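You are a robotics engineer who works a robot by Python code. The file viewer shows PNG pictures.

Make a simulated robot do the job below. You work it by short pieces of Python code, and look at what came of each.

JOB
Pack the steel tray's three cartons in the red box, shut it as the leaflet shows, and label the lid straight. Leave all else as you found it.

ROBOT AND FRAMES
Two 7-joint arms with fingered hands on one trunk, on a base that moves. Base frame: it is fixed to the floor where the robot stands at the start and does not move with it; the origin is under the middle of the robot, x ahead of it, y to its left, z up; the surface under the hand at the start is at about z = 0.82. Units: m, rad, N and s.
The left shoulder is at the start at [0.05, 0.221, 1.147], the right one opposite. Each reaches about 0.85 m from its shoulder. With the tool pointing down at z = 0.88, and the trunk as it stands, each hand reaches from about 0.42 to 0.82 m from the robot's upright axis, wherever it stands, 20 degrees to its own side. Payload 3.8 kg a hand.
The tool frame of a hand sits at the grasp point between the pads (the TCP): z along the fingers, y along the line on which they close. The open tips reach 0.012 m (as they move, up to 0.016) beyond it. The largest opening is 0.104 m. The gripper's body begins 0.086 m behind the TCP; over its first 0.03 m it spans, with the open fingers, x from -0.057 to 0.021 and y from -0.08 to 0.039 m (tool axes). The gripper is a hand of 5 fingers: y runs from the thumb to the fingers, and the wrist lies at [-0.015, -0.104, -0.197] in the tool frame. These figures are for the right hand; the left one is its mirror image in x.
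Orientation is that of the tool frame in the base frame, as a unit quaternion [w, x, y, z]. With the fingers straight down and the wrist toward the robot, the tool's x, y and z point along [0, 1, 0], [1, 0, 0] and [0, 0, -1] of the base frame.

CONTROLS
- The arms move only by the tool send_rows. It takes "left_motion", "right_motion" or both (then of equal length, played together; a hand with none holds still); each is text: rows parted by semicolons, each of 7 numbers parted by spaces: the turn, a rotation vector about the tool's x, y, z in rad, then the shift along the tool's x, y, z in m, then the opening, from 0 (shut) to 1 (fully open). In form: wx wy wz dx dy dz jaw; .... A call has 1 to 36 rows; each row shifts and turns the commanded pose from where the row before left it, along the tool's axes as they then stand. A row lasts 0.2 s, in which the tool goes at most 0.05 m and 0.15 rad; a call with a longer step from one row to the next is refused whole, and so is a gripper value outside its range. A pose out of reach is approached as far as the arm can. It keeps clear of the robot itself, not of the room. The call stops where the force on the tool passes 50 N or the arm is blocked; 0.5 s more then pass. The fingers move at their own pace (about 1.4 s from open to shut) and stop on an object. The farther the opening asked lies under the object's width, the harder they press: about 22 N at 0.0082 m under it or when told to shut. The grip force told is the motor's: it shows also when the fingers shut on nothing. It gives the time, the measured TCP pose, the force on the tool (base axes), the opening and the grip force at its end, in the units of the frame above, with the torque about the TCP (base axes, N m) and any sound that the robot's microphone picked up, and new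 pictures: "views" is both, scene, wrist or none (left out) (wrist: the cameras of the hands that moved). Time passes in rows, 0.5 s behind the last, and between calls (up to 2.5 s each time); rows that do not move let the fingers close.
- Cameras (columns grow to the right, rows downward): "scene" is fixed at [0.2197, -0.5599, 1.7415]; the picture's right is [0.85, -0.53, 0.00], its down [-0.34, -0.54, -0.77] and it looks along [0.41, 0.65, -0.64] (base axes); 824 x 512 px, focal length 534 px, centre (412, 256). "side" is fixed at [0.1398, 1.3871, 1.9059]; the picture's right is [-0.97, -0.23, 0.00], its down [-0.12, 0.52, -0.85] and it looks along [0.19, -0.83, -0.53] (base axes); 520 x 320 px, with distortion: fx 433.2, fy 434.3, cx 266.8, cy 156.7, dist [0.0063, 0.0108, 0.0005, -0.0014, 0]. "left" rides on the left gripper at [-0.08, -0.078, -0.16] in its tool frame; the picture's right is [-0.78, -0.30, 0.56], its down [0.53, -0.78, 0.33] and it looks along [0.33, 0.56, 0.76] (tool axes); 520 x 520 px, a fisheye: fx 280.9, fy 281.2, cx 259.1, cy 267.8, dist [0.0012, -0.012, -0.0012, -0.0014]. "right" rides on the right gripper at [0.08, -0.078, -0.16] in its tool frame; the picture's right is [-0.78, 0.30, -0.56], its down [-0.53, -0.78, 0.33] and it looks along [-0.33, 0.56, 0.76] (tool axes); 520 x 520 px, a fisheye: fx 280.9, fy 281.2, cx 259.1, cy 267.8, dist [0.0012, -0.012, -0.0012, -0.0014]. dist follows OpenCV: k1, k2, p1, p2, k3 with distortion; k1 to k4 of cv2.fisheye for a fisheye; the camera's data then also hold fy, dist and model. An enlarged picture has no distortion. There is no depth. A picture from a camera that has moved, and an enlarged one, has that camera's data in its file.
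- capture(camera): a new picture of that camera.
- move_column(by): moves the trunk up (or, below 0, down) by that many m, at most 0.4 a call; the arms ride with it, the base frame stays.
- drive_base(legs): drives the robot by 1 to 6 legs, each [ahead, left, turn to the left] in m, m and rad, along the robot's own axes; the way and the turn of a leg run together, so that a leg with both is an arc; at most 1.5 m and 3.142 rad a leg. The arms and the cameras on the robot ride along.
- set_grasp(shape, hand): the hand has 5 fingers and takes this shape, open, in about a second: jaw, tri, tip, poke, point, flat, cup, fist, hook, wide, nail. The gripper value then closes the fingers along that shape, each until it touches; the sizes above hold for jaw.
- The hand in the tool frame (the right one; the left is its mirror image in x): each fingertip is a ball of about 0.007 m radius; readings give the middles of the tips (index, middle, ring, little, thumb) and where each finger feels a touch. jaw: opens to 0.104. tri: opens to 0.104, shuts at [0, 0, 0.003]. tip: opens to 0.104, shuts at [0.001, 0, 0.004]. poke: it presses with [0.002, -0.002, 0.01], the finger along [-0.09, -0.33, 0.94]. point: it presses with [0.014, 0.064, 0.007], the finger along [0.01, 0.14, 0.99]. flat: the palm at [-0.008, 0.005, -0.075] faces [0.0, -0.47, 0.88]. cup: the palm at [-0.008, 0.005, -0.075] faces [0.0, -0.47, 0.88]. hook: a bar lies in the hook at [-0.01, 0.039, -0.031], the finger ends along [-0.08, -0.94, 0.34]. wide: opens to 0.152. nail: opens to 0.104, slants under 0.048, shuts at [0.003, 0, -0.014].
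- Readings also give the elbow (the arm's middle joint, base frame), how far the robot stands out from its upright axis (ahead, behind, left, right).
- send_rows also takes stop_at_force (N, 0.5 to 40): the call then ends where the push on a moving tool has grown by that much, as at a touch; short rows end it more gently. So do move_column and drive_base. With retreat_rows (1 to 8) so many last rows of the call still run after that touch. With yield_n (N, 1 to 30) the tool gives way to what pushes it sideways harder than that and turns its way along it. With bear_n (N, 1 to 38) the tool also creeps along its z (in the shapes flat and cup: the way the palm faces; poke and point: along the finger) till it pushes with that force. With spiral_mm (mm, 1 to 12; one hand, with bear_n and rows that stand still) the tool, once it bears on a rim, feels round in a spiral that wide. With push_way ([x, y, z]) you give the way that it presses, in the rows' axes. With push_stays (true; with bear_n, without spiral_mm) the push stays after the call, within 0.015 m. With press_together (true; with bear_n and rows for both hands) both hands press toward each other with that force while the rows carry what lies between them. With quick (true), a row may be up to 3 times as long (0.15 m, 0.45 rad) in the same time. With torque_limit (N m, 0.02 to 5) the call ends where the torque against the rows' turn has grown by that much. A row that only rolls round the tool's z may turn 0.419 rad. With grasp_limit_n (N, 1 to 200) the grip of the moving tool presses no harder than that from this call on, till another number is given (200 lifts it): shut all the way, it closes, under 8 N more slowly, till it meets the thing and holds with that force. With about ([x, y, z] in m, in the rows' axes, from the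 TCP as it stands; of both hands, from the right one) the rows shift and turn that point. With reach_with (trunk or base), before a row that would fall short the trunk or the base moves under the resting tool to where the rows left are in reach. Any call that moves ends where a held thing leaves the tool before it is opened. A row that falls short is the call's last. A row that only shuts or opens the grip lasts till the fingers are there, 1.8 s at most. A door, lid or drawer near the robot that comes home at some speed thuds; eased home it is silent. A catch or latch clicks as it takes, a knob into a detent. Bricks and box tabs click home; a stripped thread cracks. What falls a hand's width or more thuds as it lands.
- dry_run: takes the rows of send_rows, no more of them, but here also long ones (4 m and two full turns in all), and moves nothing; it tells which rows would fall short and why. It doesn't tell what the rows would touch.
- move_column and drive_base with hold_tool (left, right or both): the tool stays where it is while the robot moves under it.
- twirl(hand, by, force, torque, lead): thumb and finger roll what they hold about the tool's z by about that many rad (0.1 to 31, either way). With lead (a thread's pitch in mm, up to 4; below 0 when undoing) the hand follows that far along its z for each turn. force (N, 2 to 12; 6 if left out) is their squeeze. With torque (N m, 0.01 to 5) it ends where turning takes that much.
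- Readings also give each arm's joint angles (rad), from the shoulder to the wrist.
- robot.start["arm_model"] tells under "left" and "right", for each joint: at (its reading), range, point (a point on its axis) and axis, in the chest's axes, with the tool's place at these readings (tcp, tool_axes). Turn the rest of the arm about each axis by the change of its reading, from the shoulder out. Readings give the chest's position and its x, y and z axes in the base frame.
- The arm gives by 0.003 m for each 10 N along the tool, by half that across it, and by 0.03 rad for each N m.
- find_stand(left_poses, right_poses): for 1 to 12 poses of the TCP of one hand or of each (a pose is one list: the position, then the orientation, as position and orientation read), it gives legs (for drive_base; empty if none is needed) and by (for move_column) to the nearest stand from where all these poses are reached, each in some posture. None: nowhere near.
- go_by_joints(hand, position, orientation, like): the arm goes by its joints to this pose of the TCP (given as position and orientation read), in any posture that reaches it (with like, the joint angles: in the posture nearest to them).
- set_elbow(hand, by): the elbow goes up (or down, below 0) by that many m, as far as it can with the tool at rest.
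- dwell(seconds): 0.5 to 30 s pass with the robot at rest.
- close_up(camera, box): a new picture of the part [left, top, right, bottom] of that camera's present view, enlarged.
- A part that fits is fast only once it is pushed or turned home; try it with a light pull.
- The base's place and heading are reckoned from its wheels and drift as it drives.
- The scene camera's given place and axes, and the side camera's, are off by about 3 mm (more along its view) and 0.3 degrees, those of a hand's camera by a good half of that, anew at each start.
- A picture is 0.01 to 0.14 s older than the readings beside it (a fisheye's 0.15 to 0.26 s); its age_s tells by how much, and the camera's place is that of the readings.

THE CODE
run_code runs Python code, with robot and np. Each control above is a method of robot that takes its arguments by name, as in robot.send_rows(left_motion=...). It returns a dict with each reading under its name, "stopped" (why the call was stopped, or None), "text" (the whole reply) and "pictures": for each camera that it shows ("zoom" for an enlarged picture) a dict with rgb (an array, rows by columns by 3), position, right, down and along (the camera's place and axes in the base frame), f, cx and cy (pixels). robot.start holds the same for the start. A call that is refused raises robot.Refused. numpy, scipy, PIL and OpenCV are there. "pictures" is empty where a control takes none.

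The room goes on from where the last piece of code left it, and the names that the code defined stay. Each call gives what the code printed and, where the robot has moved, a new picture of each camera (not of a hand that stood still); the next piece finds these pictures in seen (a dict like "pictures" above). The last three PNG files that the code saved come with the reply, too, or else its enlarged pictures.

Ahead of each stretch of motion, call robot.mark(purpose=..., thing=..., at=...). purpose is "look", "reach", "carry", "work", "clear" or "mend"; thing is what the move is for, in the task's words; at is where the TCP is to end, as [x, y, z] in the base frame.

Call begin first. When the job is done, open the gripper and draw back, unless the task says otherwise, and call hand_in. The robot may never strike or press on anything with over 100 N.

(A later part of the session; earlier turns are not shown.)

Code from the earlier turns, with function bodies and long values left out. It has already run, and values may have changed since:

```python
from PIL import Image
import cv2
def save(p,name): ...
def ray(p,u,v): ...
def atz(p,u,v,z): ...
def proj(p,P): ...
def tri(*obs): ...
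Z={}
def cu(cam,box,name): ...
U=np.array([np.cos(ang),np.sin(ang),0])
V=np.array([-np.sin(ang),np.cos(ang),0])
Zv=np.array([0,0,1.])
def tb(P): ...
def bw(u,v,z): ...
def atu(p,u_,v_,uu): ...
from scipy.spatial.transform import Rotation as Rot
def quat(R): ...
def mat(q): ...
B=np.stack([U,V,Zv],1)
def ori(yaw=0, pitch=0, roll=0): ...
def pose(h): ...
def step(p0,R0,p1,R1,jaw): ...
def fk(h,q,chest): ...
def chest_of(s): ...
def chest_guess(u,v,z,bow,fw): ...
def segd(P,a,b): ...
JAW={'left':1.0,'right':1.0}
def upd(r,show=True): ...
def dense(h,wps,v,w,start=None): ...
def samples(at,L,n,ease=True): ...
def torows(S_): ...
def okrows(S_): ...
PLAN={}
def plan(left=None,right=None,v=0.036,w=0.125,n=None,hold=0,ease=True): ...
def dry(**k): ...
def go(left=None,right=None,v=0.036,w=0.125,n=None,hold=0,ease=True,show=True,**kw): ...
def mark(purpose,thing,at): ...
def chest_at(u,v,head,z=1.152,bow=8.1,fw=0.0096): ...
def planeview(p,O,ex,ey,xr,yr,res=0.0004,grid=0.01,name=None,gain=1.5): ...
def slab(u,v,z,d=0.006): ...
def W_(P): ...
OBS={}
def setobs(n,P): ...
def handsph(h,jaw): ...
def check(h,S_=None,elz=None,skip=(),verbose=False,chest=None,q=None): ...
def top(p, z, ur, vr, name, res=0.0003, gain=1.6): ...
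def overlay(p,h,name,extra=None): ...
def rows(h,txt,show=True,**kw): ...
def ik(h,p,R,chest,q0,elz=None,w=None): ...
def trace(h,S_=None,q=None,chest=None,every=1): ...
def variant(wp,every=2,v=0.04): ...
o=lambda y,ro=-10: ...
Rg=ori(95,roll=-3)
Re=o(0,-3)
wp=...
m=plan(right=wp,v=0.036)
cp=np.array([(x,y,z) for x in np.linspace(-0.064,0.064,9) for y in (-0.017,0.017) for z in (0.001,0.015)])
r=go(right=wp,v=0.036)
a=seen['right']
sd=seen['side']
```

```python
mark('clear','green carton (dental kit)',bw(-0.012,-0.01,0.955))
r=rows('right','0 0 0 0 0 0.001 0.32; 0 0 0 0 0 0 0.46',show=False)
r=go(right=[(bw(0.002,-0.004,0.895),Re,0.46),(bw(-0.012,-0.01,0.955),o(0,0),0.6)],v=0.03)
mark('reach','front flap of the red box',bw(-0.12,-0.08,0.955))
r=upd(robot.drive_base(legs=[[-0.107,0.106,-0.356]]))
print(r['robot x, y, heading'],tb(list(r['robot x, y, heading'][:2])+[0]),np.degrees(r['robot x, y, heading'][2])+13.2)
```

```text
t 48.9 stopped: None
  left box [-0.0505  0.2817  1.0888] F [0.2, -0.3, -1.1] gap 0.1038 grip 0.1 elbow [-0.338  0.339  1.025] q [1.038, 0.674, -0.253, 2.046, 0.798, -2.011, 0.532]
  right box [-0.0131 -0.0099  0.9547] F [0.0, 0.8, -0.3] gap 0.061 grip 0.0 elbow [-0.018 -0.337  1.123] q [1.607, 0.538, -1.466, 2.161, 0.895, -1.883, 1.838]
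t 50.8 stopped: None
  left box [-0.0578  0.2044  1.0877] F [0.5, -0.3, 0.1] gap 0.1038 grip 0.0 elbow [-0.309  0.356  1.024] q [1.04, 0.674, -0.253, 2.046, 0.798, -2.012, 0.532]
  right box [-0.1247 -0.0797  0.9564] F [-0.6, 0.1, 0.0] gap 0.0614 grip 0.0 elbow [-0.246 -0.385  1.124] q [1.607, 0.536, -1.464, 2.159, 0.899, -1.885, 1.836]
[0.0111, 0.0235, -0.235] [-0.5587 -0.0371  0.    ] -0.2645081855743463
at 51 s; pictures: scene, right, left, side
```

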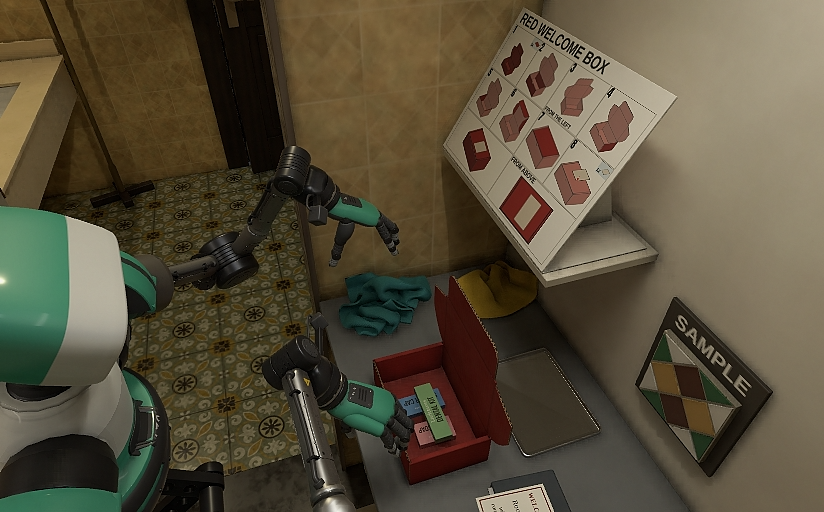

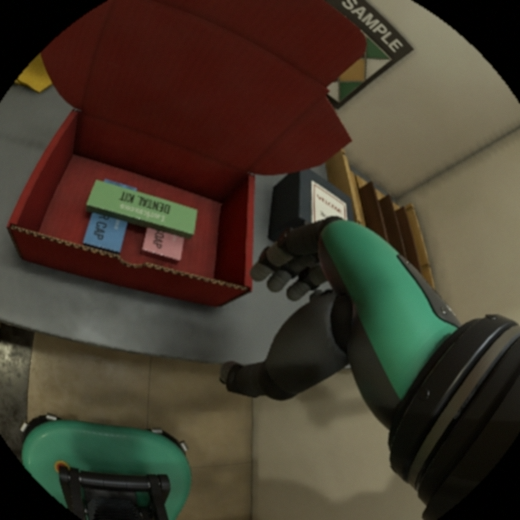

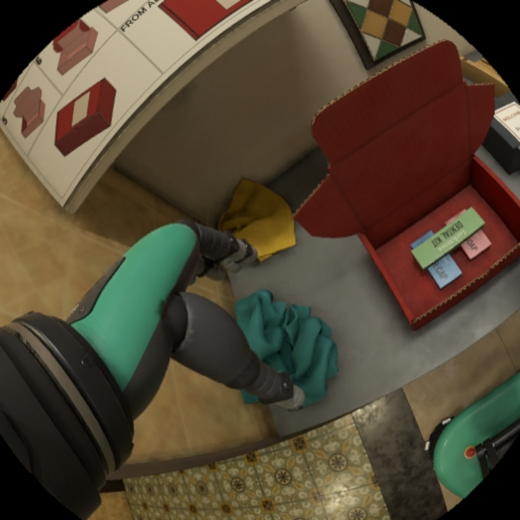

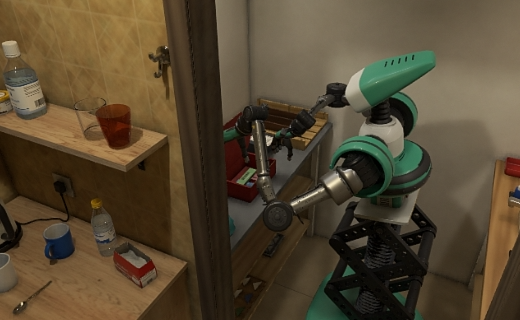

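```python
r=upd(robot.set_grasp(shape='flat',hand='right')); JAW['right']=1.0
print(r['right_fingertips'],r['right_finger_gap'])
BOX=dict(u=0.0,v=0.0,yaw=0.0)
HU,HZ,LL,FL,WV,WD=0.0725,0.894,0.145,0.064,0.104,0.065
def boxpts(al=0,ph=0,tl=0,tr=0,bx=None):
    bx=bx or BOX; al,ph,tl,tr=np.radians([al,ph,tl,tr])
    e=np.array([-np.sin(al),0,np.cos(al)]); n=np.array([-np.cos(al),0,-np.sin(al)]); H=np.array([HU,0,HZ]); Y=np.array([0,1.,0])
    f=np.array([-np.sin(al+ph),0,np.cos(al+ph)]); K=H+LL*e
    L=[[(-0.075,-0.1165,0.896),(-0.075,0.1165,0.896),(0.074,0.1165,0.896),(0.074,-0.1165,0.896),(-0.075,-0.1165,0.896),(-0.075,-0.1165,0.82),(-0.075,0.1165,0.82),(-0.075,0.1165,0.896)],[(-0.075,-0.1165,0.82),(0.074,-0.1165,0.82),(0.074,-0.1165,0.896)],
       [H+WV*Y,K+WV*Y,K-WV*Y,H-WV*Y],
       [K+0.099*Y,K+0.099*Y+(FL-0.018)*f,K+0.094*Y+(FL-0.005)*f,K+0.081*Y+FL*f,K-0.081*Y+FL*f,K-0.094*Y+(FL-0.005)*f,K-0.099*Y+(FL-0.018)*f,K-0.099*Y]]
    for s_,th in ((1,tl),(-1,tr)):
        w=s_*Y*np.cos(th)+n*np.sin(th)
        L.append([H+s_*WV*Y+d*w+a_*e for d,a_ in ((0,0.003),(0.012,0.004),(0.031,0.015),(0.049,0.037),(WD,0.064),(WD,0.114),(0,0.137))])
    Rz=Rot.from_euler('z',bx['yaw'],degrees=True).as_matrix()
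    return [np.array(l,float)@Rz.T+np.array([bx['u'],bx['v'],0]) for l in L]
def wire(p,name,*ang,bx=None,gain=2.0,scale=1):
    im=np.clip(np.asarray(p['rgb']).astype(float)*gain,0,255).astype(np.uint8)
    im=np.ascontiguousarray(cv2.resize(im,None,fx=scale,fy=scale,interpolation=cv2.INTER_CUBIC))
    for l in boxpts(*ang,bx=bx):
        P=np.vstack([np.linspace(a_,b_,8) for a_,b_ in zip(l[:-1],l[1:])]); uv=(proj(p,W_(P))+0.5)*scale-0.5
        cv2.polylines(im,[np.round(uv*8).astype(np.int32)],False,(0,255,255),1,cv2.LINE_AA,3)
    Image.fromarray(im).save(name+'.png')
wire(robot.capture(camera='right')['pictures']['right'],'w1',scale=2)
wire(robot.capture(camera='left')['pictures']['left'],'w2',scale=2)
wire(cu('scene',[260,265,530,490],'a'),'w3')
```

```text
t 51.7 stopped: None
  left box [-0.0564  0.2036  1.0887] F [0.1, -0.3, 0.1] gap 0.1038 grip 0.1 elbow [-0.309  0.356  1.024] q [1.04, 0.674, -0.253, 2.046, 0.798, -2.012, 0.532]
  right box [-0.1241 -0.0813  0.9572] F [-0.2, 0.1, -1.1] gap 0.0958 grip 0.1 elbow [-0.244 -0.386  1.127] q [1.607, 0.536, -1.464, 2.159, 0.899, -1.885, 1.836]
[[0.0112, 0.0917, -0.0193], [-0.0108, 0.1005, -0.0132], [-0.0321, 0.0913, -0.0164], [-0.053, 0.0722, -0.0317], [0.0468, 0.0517, -0.0442]] 0.0958
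at 52 s; pictures: scene, right, side, w2.png, a.png, w3.png
```

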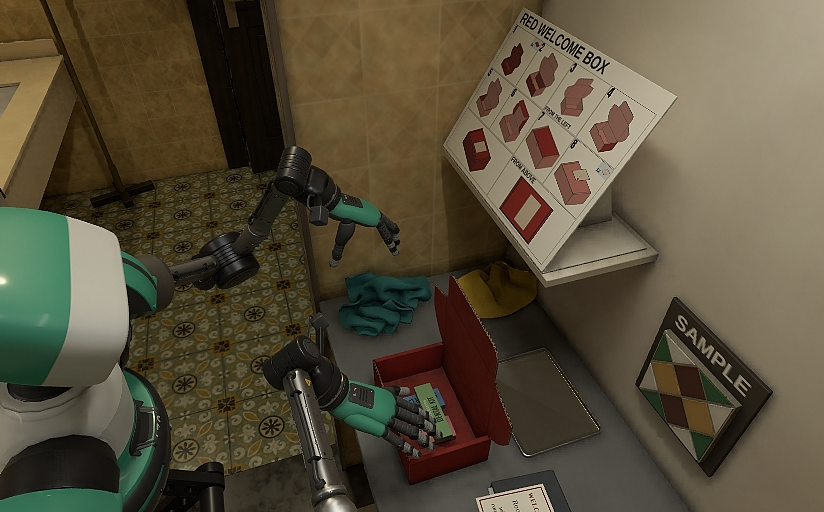

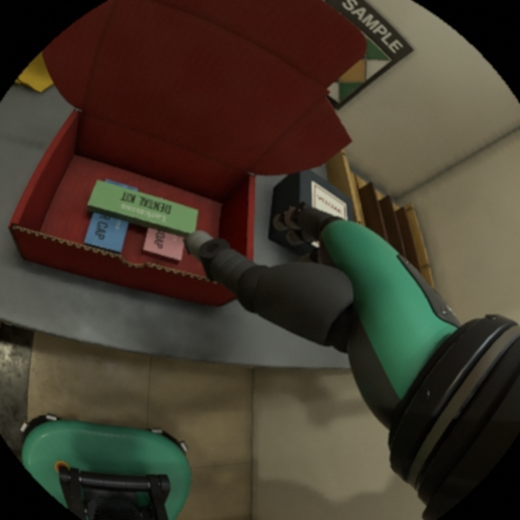

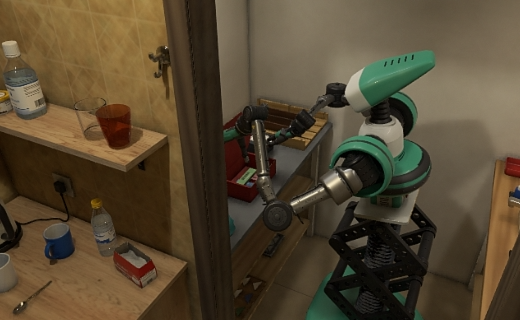

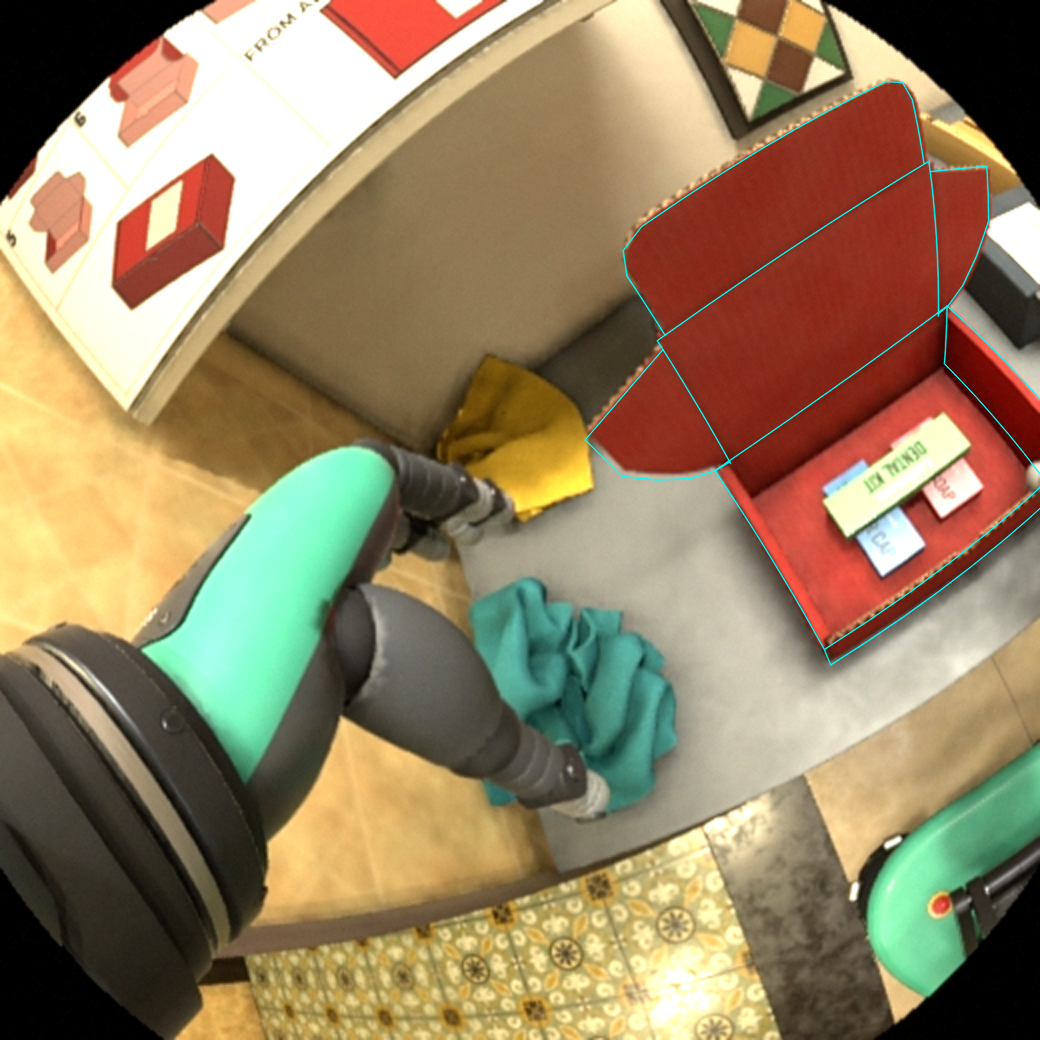

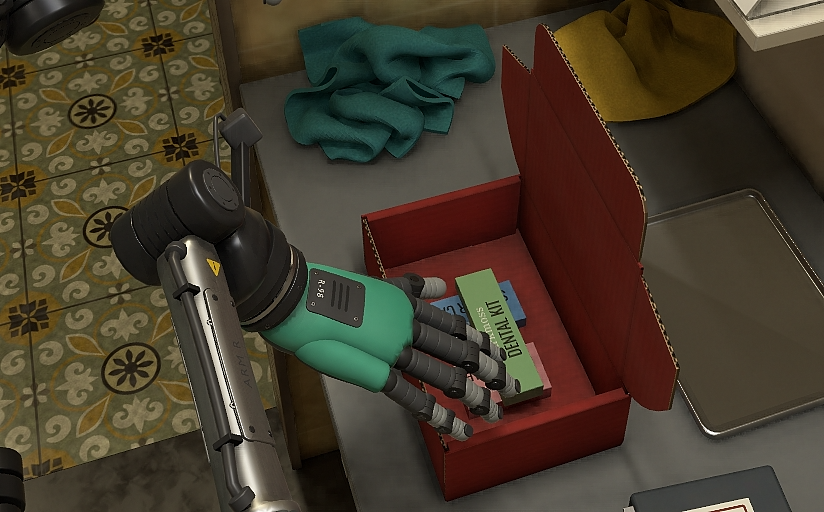

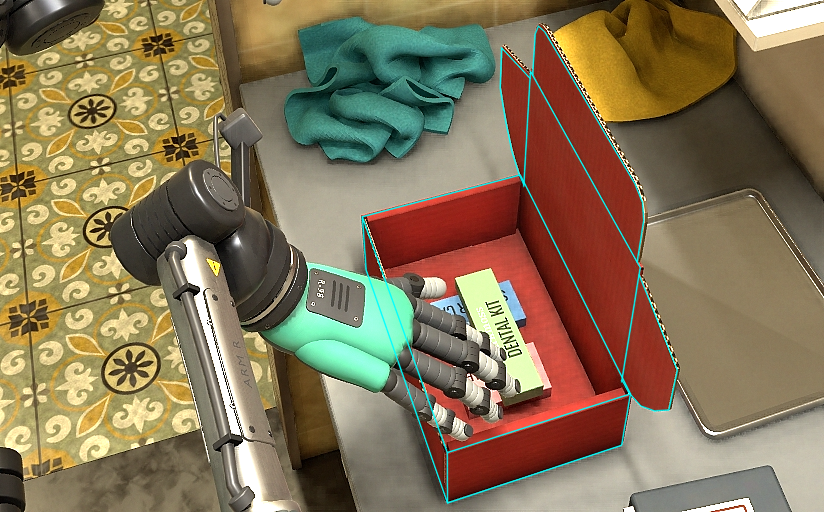

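```python
SHAPE={'left':'jaw','right':'flat'}
_jawsph=handsph
def handsph(h,jaw):
    if SHAPE[h]!='flat': return _jawsph(h,jaw)
    S_=[((-0.015,-0.104,-0.197),0.054,'wrist'),((-0.015,-0.068,-0.15),0.037,'flange'),((0.085,-0.085,-0.17),0.024,'cam'),((0.018,-0.015,-0.078),0.022,'thumb'),((0.034,0.02,-0.06),0.012,'thumb'),((0.0468,0.0517,-0.0442),0.009,'thumb')]
    for x in (0.005,-0.018,-0.04):
        for y,z in ((-0.04,-0.115),(-0.015,-0.1),(0.01,-0.085),(0.025,-0.07)): S_.append(((x,y,z),0.017,'palm'))
    for x0,tip in ((0.008,(0.0112,0.0917,-0.0193)),(-0.011,(-0.0108,0.1005,-0.0132)),(-0.028,(-0.0321,0.0913,-0.0164)),(-0.044,(-0.053,0.0722,-0.0317))):
        for k in (0.25,0.5,0.75,1): S_.append((np.array((x0,0.027,-0.068))*(1-k)+k*np.array(tip),0.0105-0.003*k,'finger'))
    P=np.array([s_[0] for s_ in S_],float)
    if h=='left': P[:,0]*=-1
    return P,np.array([s_[1] for s_ in S_]),[s_[2] for s_ in S_]
TM={'right':np.array([-0.0108,0.1005,-0.0132]),'left':np.array([0.0108,0.1005,-0.0132])}
def flat(h,tip,d,n):
    d=np.array(d,float);d/=np.linalg.norm(d); n=np.array(n,float); n-=d*(n@d); n/=np.linalg.norm(n)
    y=0.8*d-0.6*n; z=0.6*d+0.8*n; R=B@np.stack([np.cross(y,z),y,z],1)
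    return (bw(*tip)-R@TM[h],R)
def flapPose(ph,be,s=0.022,off=0.0,al=0,v=0.008,h='right'):
    p_,b_,a_=np.radians([ph,be,al]); K=np.array([0.0735,0,HZ])+LL*np.array([-np.sin(a_),0,np.cos(a_)])+[0,v,0]
    f=np.array([-np.sin(p_+a_),0,np.cos(p_+a_)]); no=np.array([np.cos(p_+a_),0,np.sin(p_+a_)])
    d=np.array([np.cos(b_),0,-np.sin(b_)]); n=np.array([-np.sin(b_),0,-np.cos(b_)])
    if ph+al+be<=90: tip=K+FL*f+0.0012*no+s*d-(0.0085+off)*n
    else: tip=K+(FL-s)*f+(0.009+off)*no
    return flat(h,tip,d,n)
pre=[flat('right',(0.0,-0.06,1.06),(0.85,0,-0.52),(0,0,-1)),flat('right',(0.055,-0.01,1.135),(0.9,0,-0.43),(0,0,-1)),flapPose(0,26,off=0.012),flapPose(0,26,off=0.002)]
fold=[flapPose(ph,np.interp(ph,[0,75,130],[26,14,22])) for ph in range(10,131,10)]
plan(right=pre); q=check('right'); trace('right',every=3); e0=PLAN['right'][-1]
at,L=dense('right',fold,0.012,0.1,start=e0); S1=samples(at,L,12); trace('right',S1,q=q,every=4)
print(robot.dry_run(**plan(right=pre+fold))['text'][:80])
```

```text
right {'lid': (np.float64(0.001), 'finger', 9)} ikerr 0.0 elbow end [-0.222 -0.308  1.181] min z 1.124 q [ 1.81  0.25 -1.4   1.63  0.86 -1.57  1.31]
0 [-0.124 -0.081  0.957] [ 1.61  0.53 -1.46  2.15  0.9  -1.89  1.83] [-0.25 -0.39  1.12] 0.0 0.0
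3 [-0.104 -0.055  1.026] [ 1.72  0.54 -1.37  2.13  0.95 -1.75  1.52] [-0.25 -0.39  1.16] 0.0 0.0
6 [-0.047 -0.003  1.101] [ 1.85  0.34 -1.34  1.84  0.93 -1.69  1.37] [-0.23 -0.33  1.19] 0.0 0.0
9 [0.003 0.019 1.071] [ 1.81  0.25 -1.4   1.63  0.86 -1.57  1.31] [-0.22 -0.31  1.18] 0.0 0.0
0 [0.003 0.019 1.071] [ 1.81  0.25 -1.4   1.63  0.86 -1.57  1.31] [-0.22 -0.31  1.18] 0.0 0.0
4 [-0.031  0.019  1.052] [ 1.78  0.3  -1.46  1.84  0.74 -1.62  1.47] [-0.22 -0.32  1.17] 0.0 0.0
8 [-0.052  0.019  1.013] [ 1.74  0.32 -1.57  1.98  0.57 -1.64  1.61] [-0.22 -0.33  1.15] 0.0 0.0
12 [-0.058  0.019  0.98 ] [ 1.69  0.32 -1.56  1.94  0.64 -1.61  1.59] [-0.22 -0.33  1.14] 0.0 0.0
every row is in reach
right fingertips at the last pose, as now bent (base frame
at 52 s; pictures: scene, side
```

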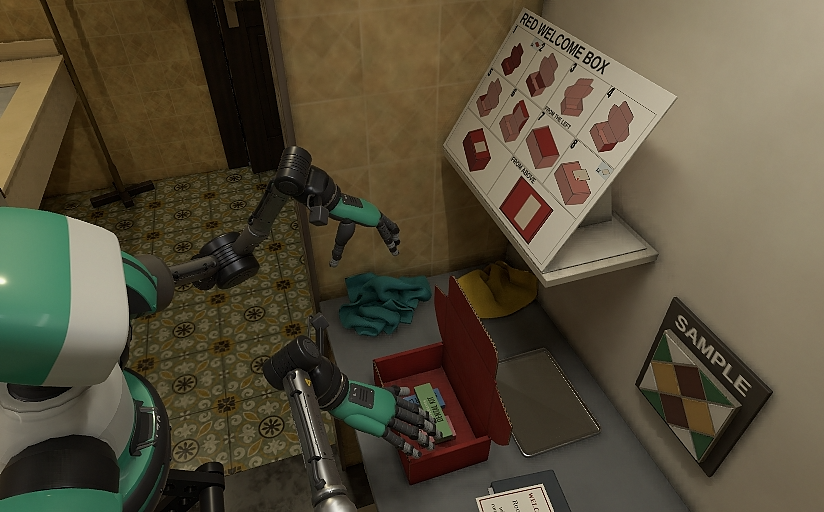

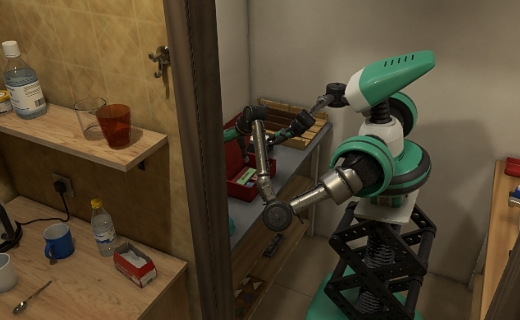

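View /workdir/runs/start0/w1.png

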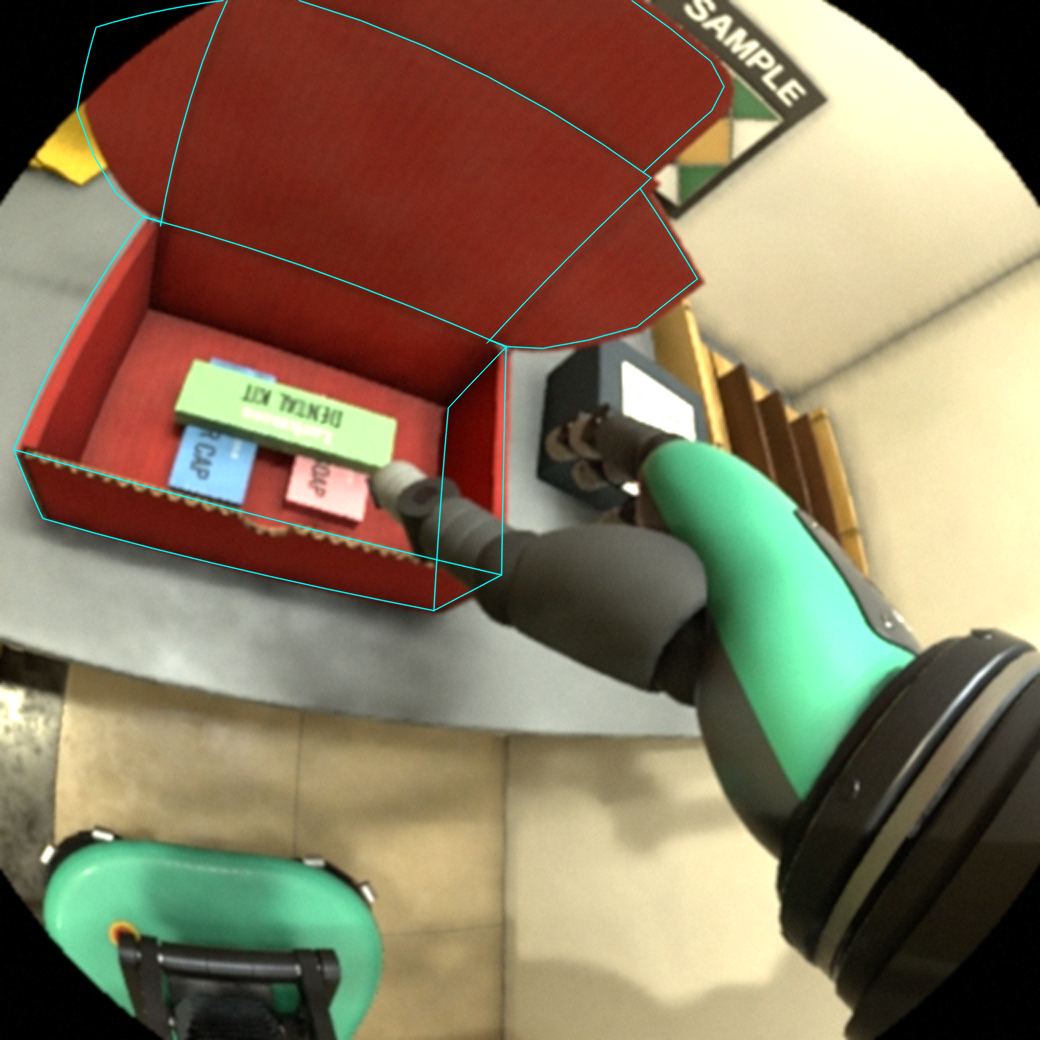

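```python
FV=-0.028
pre=[flat('right',(0.0,-0.07,1.06),(0.85,0,-0.52),(0,0,-1)),flat('right',(0.05,-0.04,1.13),(0.9,0,-0.43),(0,0,-1)),flapPose(0,26,off=0.014,v=FV),flapPose(0,26,off=0.003,v=FV)]
mark('reach','front flap of the red box',pre[-1][0])
r=go(right=pre,v=0.03)
wire(cu('scene',[340,230,540,430],'a'),'w3')
wire(robot.capture(camera='left')['pictures']['left'],'w2',scale=2)
```

```text
t 54.1 stopped: None
  left box [-0.0564  0.2037  1.0887] F [0.1, -0.1, -0.5] gap 0.1038 grip 0.0 elbow [-0.304  0.356  1.025] q [1.044, 0.672, -0.253, 2.046, 0.799, -2.016, 0.532]
  right box [ 0.0038 -0.0182  1.0712] F [1.2, 0.2, 0.8] gap 0.0 grip 0.0 elbow [-0.229 -0.342  1.183] q [1.82, 0.379, -1.403, 1.73, 0.892, -1.545, 1.295]
at 54 s; pictures: scene, right, side, a.png, w3.png, w2.png
```

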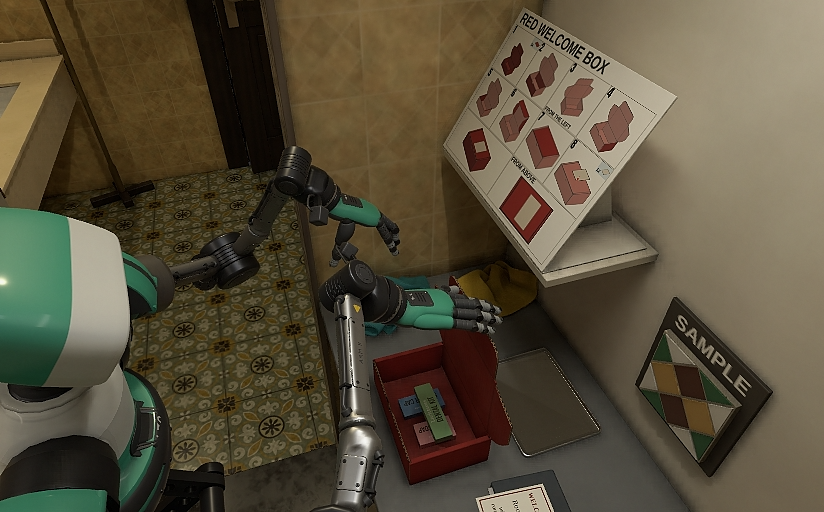

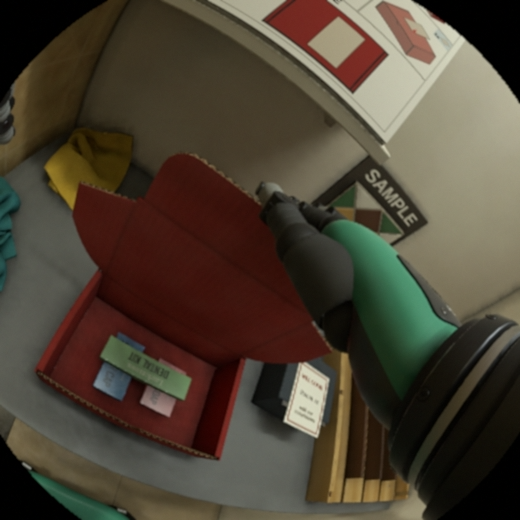

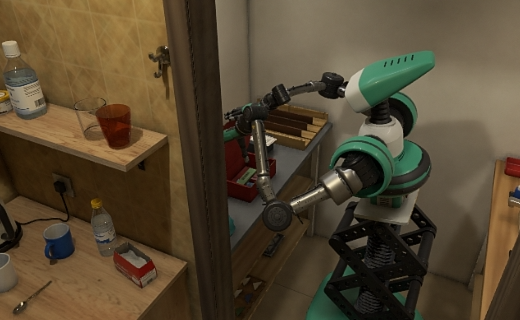

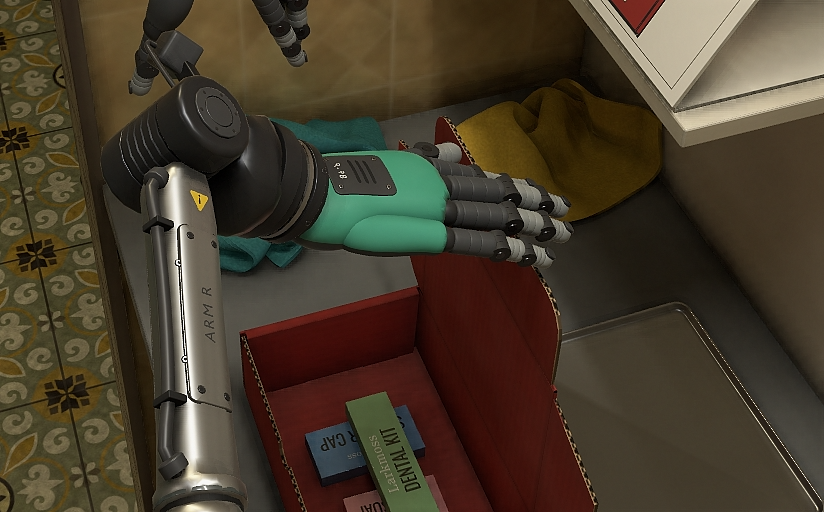

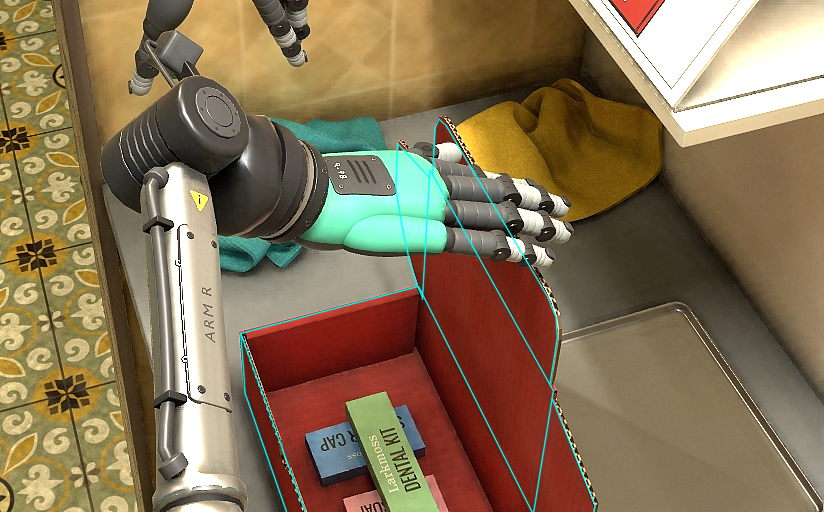

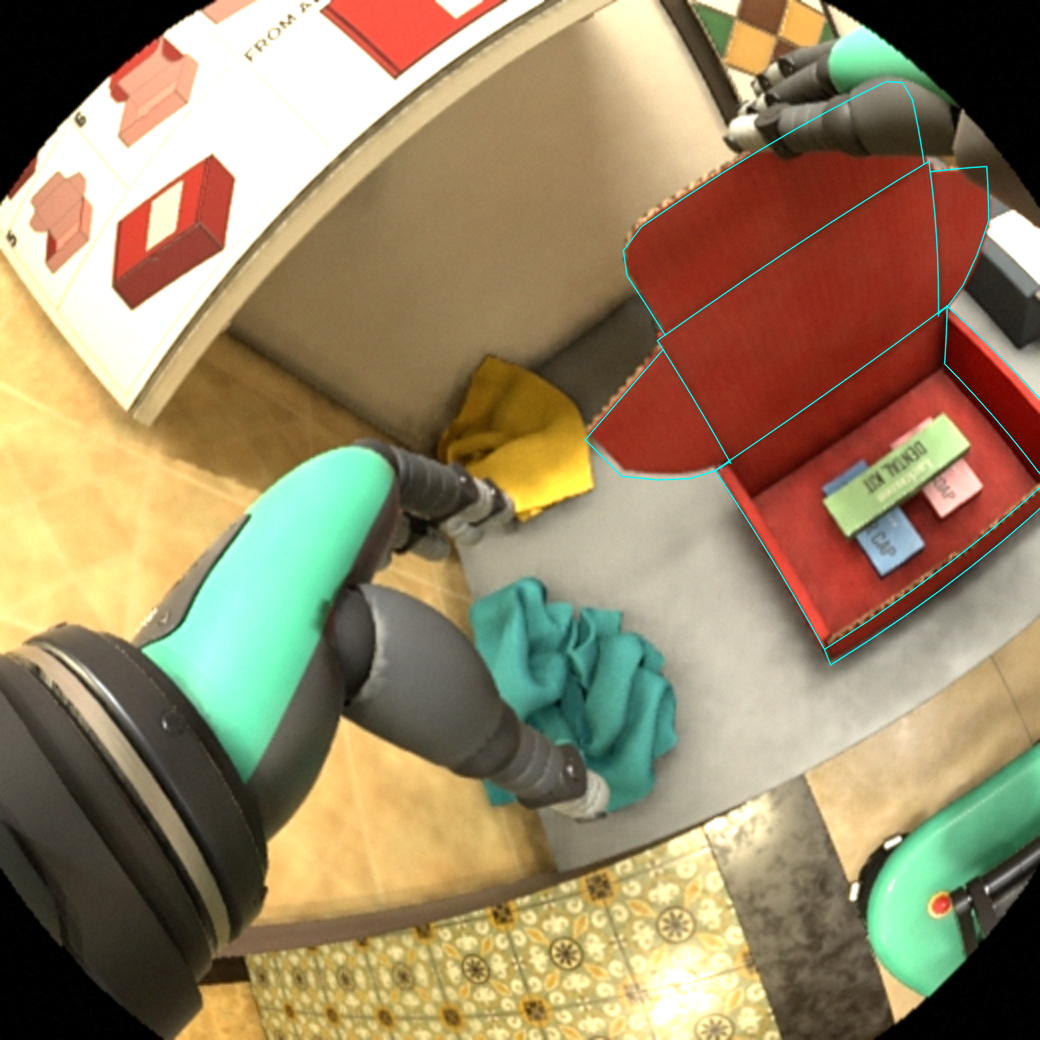

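```python
print(r['text'][r['text'].find('right_position'):][:900])
d_=np.array([0,0.8,0.6]);n_=np.array([0,-0.6,0.8])
for tp in r['right_fingertips']:
    D=np.array(tp)-TM['right']; print(round(tp[0],4),round(D@d_,4),round(D@n_,4))
p,R=pose('right')
z=cu('scene',[400,265,520,345],'a'); overlay(z,'right','ov')
planeview(z,bw(0,tb(p+R@np.array(r['right_fingertips'][3]))[1],0),U,-Zv,(-0.03,0.13),(-1.17,-1.06),res=0.0002,name='sv',gain=2);
```

```text
right_position: [0.563, -0.0866, 1.0712]
right_orientation: [0.073, 0.779, 0.62, 0.06]
right_force: [1.2, 0.2, 0.8]
right_moment: [0.04, 0.02, 0.05]
right_finger_gap: 0.0
right_gripper_force: 0.0
right_shape: flat
right_fingertips: [[0.0105, 0.0921, -0.0201], [-0.0111, 0.1061, -0.019], [-0.0332, 0.0969, -0.024], [-0.0548, 0.0761, -0.0358], [0.0403, 0.0561, -0.0465]]
right_joint angles: [1.82, 0.379, -1.403, 1.73, 0.892, -1.545, 1.295]
right_elbow: [0.262, -0.3485, 1.183]
right joints allow a turn about the tool's z of: [1.92, -2.618]
trunk travel left (down, up): [-0.225, 0.231]
robot x, y, heading: [0.0113, 0.0232, -0.235]
stands out: [0.673, 0.327, 0.475, 0.364]
chest position: [0.0214, 0.0178, 1.1521]
chest axes: [[0.9625, -0.2314, -0.1419], [0.2337, 0.9723, -0.0001], [0.138, -0.0331, 0.9899]]
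0.0105 -0.0109 -0.0005
-0.0111 0.001 -0.008
-0.0332 -0.0094 -0.0065
-0.0548 -0.0331 -0.0034
0.0403 -0.0555 0.0
at 54 s; pictures: a.png, ov.png, sv.png
```

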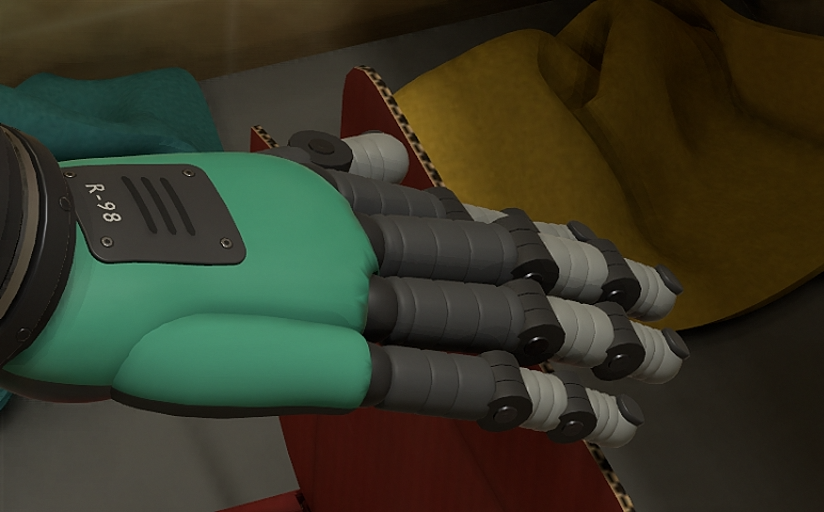

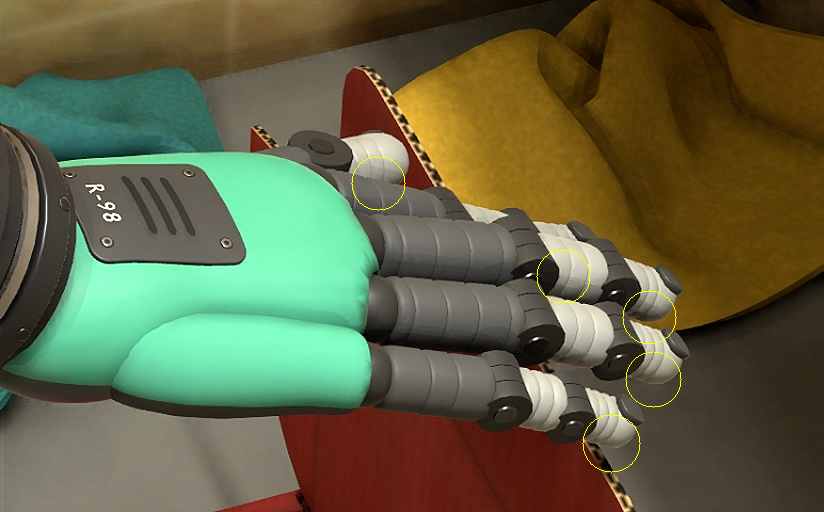

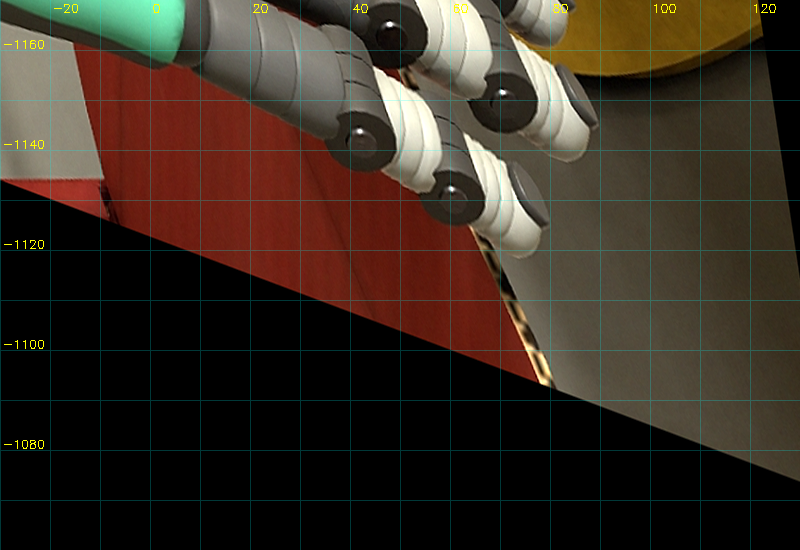

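```python
tips=np.array(r['right_fingertips'])
TM2={'right':(tips[0]+tips[2])/2}; l_=tips[0]-tips[2]; l_/=np.linalg.norm(l_)
dd=d_-l_*(d_@l_); dd/=np.linalg.norm(dd); nn=np.cross(l_,dd); print(l_,dd,nn)
FR={'right':np.stack([l_,dd,nn],1)}
Mx=np.diag([-1.,1,1]); TM2['left']=Mx@TM2['right']; FR['left']=np.stack([-Mx@l_,Mx@dd,Mx@nn],1)
def flat2(h,tip,d,n):
    d=np.array(d,float);d/=np.linalg.norm(d); n=np.array(n,float); n-=d*(n@d); n/=np.linalg.norm(n)
    R=B@np.stack([np.cross(d,n),d,n],1)@FR[h].T
    return (bw(*tip)-R@TM2[h],R)
def flapPose(ph,be,s=0.014,off=0.0,al=0,v=FV,h='right'):
    p_,b_,a_=np.radians([ph,be,al]); K=np.array([0.0725,0,HZ])+LL*np.array([-np.sin(a_),0,np.cos(a_)])+[0,v,0]
    f=np.array([-np.sin(p_+a_),0,np.cos(p_+a_)]); no=np.array([np.cos(p_+a_),0,np.sin(p_+a_)])
    d=np.array([np.cos(b_),0,-np.sin(b_)]); n=np.array([-np.sin(b_),0,-np.cos(b_)])
    tipA=K+FL*f+0.0012*no+s*d-(0.0045+off)*n
    if (tipA-K)@no>0.0085+off and ph+al+be<=90: tip=tipA
    else: tip=K+(FL-s)*f+(0.0085+off)*no
    return flat2(h,tip,d,n)
bet=lambda ph: np.interp(ph,[0,70,130],[24,10,20])
for ph in range(0,131,10):
    p,R=flapPose(ph,bet(ph)); print(ph,tb(p+R@TM2['right']))
mark('work','front flap of the red box',flapPose(130,20)[0])
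r=go(right=[flapPose(ph,bet(ph)) for ph in range(0,51,10)],v=0.008,w=0.06)
wire(cu('scene',[340,230,540,480],'a'),'w3',0,50)
wire(robot.capture(camera='left')['pictures']['left'],'w2',0,50,scale=2)
```

```text
[ 0.9901 -0.1088  0.0884] [0.0337 0.7968 0.6034] [-0.136  -0.5944  0.7926]
0 [ 0.0883 -0.028   1.1014]
10 [ 0.0772 -0.028   1.1012]
20 [ 0.0664 -0.028   1.099 ]
30 [ 0.0562 -0.028   1.095 ]
40 [ 0.047  -0.028   1.0893]
50 [ 0.0389 -0.028   1.082 ]
60 [ 0.0323 -0.028   1.0735]
70 [ 0.0284 -0.028   1.0641]
80 [ 0.0247 -0.028   1.0561]
90 [ 0.0225 -0.028   1.0475]
100 [ 0.0218 -0.028   1.0387]
110 [ 0.0226 -0.028   1.0299]
120 [ 0.0249 -0.028   1.0214]
130 [ 0.0287 -0.028   1.0134]
t 56.8 stopped: None
  left box [-0.0576  0.2038  1.0904] F [0.1, 0.5, 0.4] gap 0.1038 grip 0.1 elbow [-0.304  0.356  1.025] q [1.042, 0.672, -0.253, 2.046, 0.798, -2.014, 0.532]
  right box [-0.0408 -0.0026  1.0348] F [-2.0, 0.1, 13.5] gap 0.0 grip 0.0 elbow [-0.229 -0.349  1.156] q [1.744, 0.405, -1.534, 2.033, 0.534, -1.639, 1.698]
  right_touch [[0.0114, 0.0802, -0.0315], [-0.0106, 0.0823, -0.0335], [-0.0324, 0.0844, -0.0348], [-0.053, 0.0841, -0.0369], None]
at 57 s; pictures: scene, right, side, a.png, w3.png, w2.png
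```

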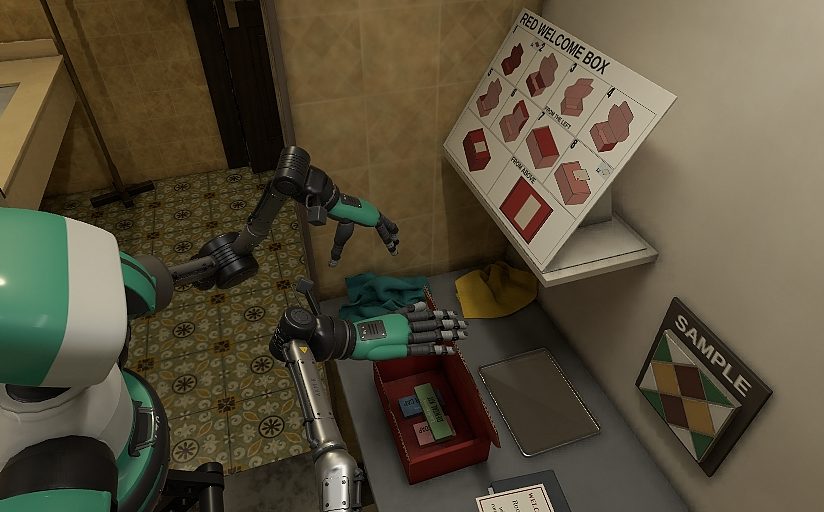

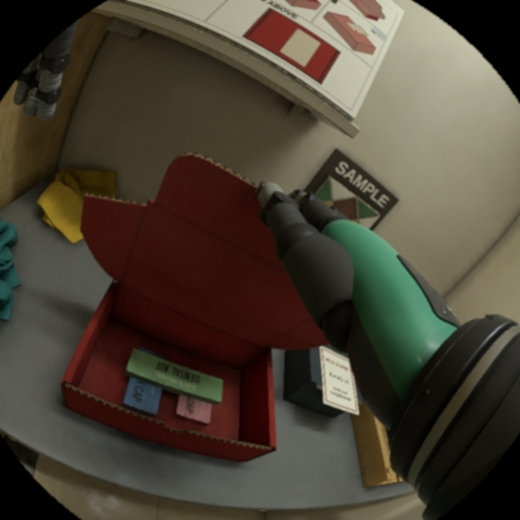

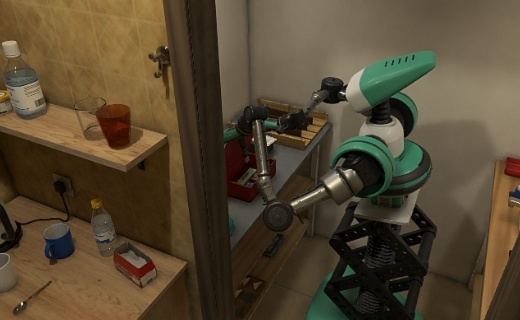

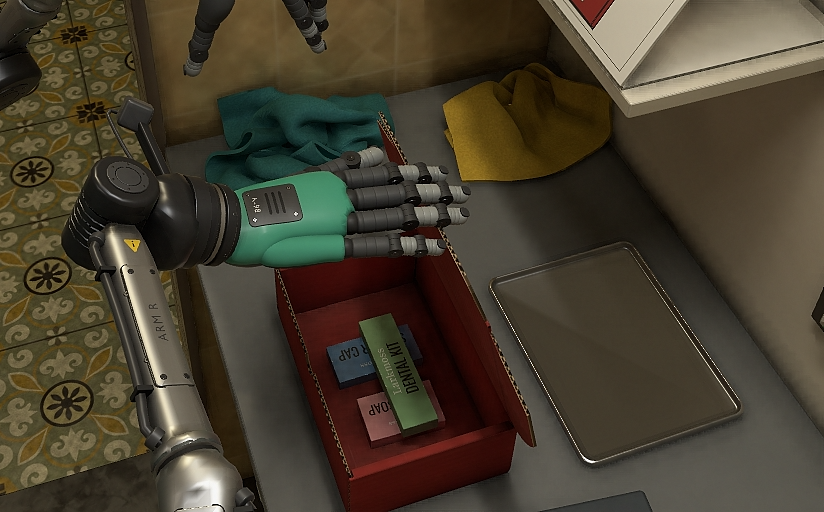

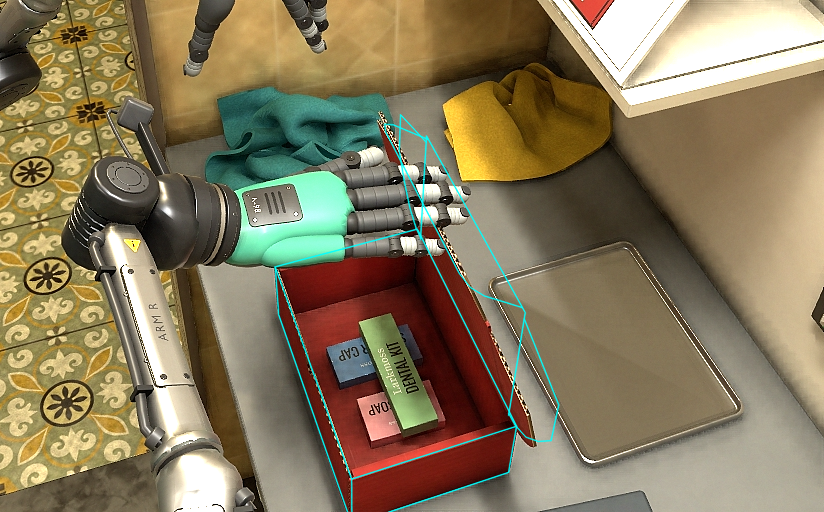

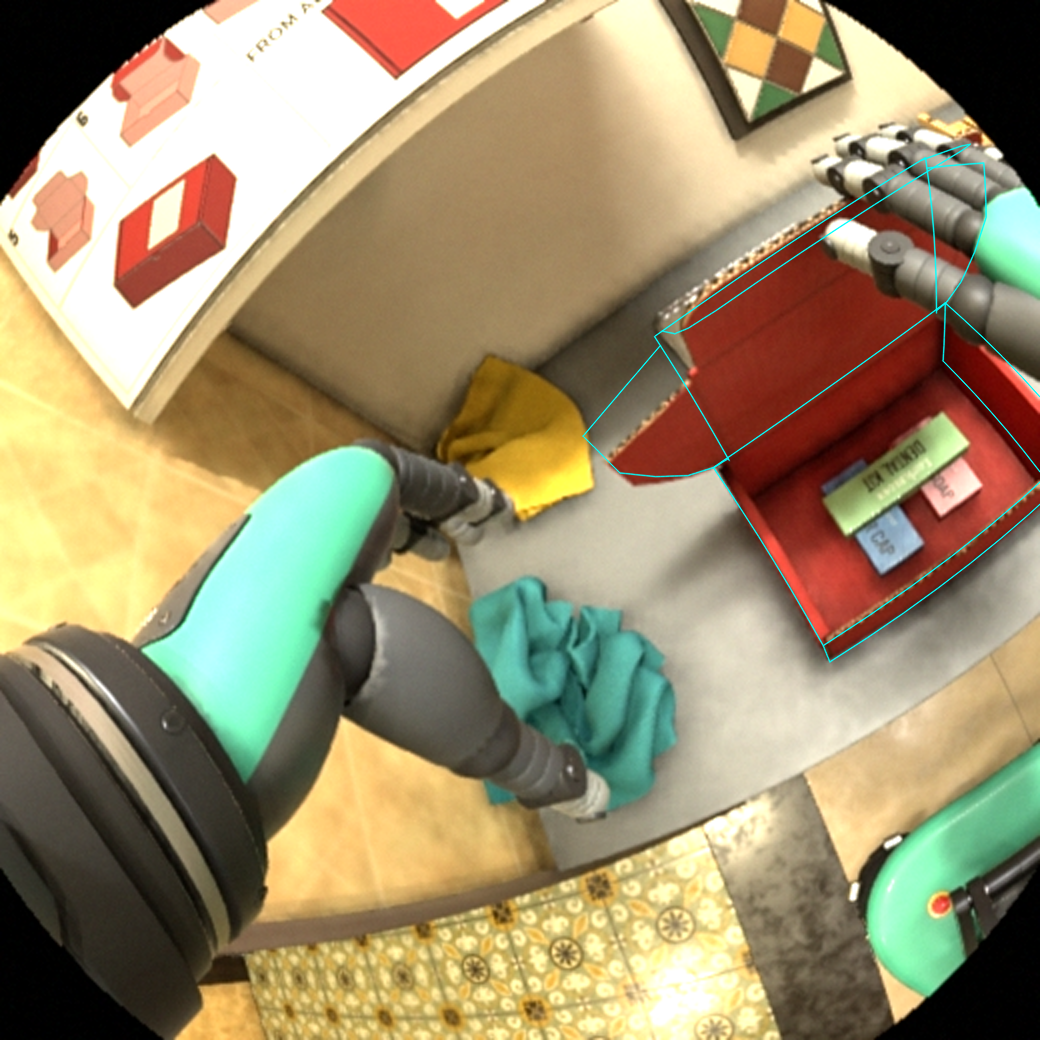

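```python
r=upd(robot.dwell(seconds=1.0)); print(B.T@np.array(r['right_force']),r['right_moment'],r['right_fingertips']); print(r['text'][:80])
lz_=cu('left',[290,80,430,260],'la'); rz_=cu('right',[60,130,360,380],'ra'); sz_=cu('scene',[400,270,520,470],'sa')
```

```text
t 57.8 stopped: None
  left box [-0.0579  0.2038  1.0907] F [1.6, -0.5, -0.3] gap 0.1038 grip 0.1 elbow [-0.304  0.356  1.025] q [1.042, 0.672, -0.253, 2.046, 0.798, -2.014, 0.532]
  right box [-0.0412 -0.0027  1.0352] F [-2.8, 1.2, 15.0] gap 0.0 grip 0.1 elbow [-0.231 -0.352  1.156] q [1.745, 0.403, -1.538, 2.035, 0.529, -1.646, 1.698]
  right_touch [[0.011, 0.0785, -0.0311], None, [-0.0326, 0.0834, -0.0335], [-0.0551, 0.0823, -0.0357], None]
[-3.      0.5289 15.    ] [-0.93, -0.8, -0.19] [[0.0117, 0.0969, -0.0256], [-0.0111, 0.106, -0.0192], [-0.0333, 0.0975, -0.0251], [-0.0548, 0.0762, -0.0361], [0.0403, 0.0561, -0.0465]]
t: 57.8
left_position: [0.5537, 0.1436, 1.0907]
left_orientation: [0.001, 0.785,
at 58 s; pictures: scene, side, la.png, ra.png, sa.png
```

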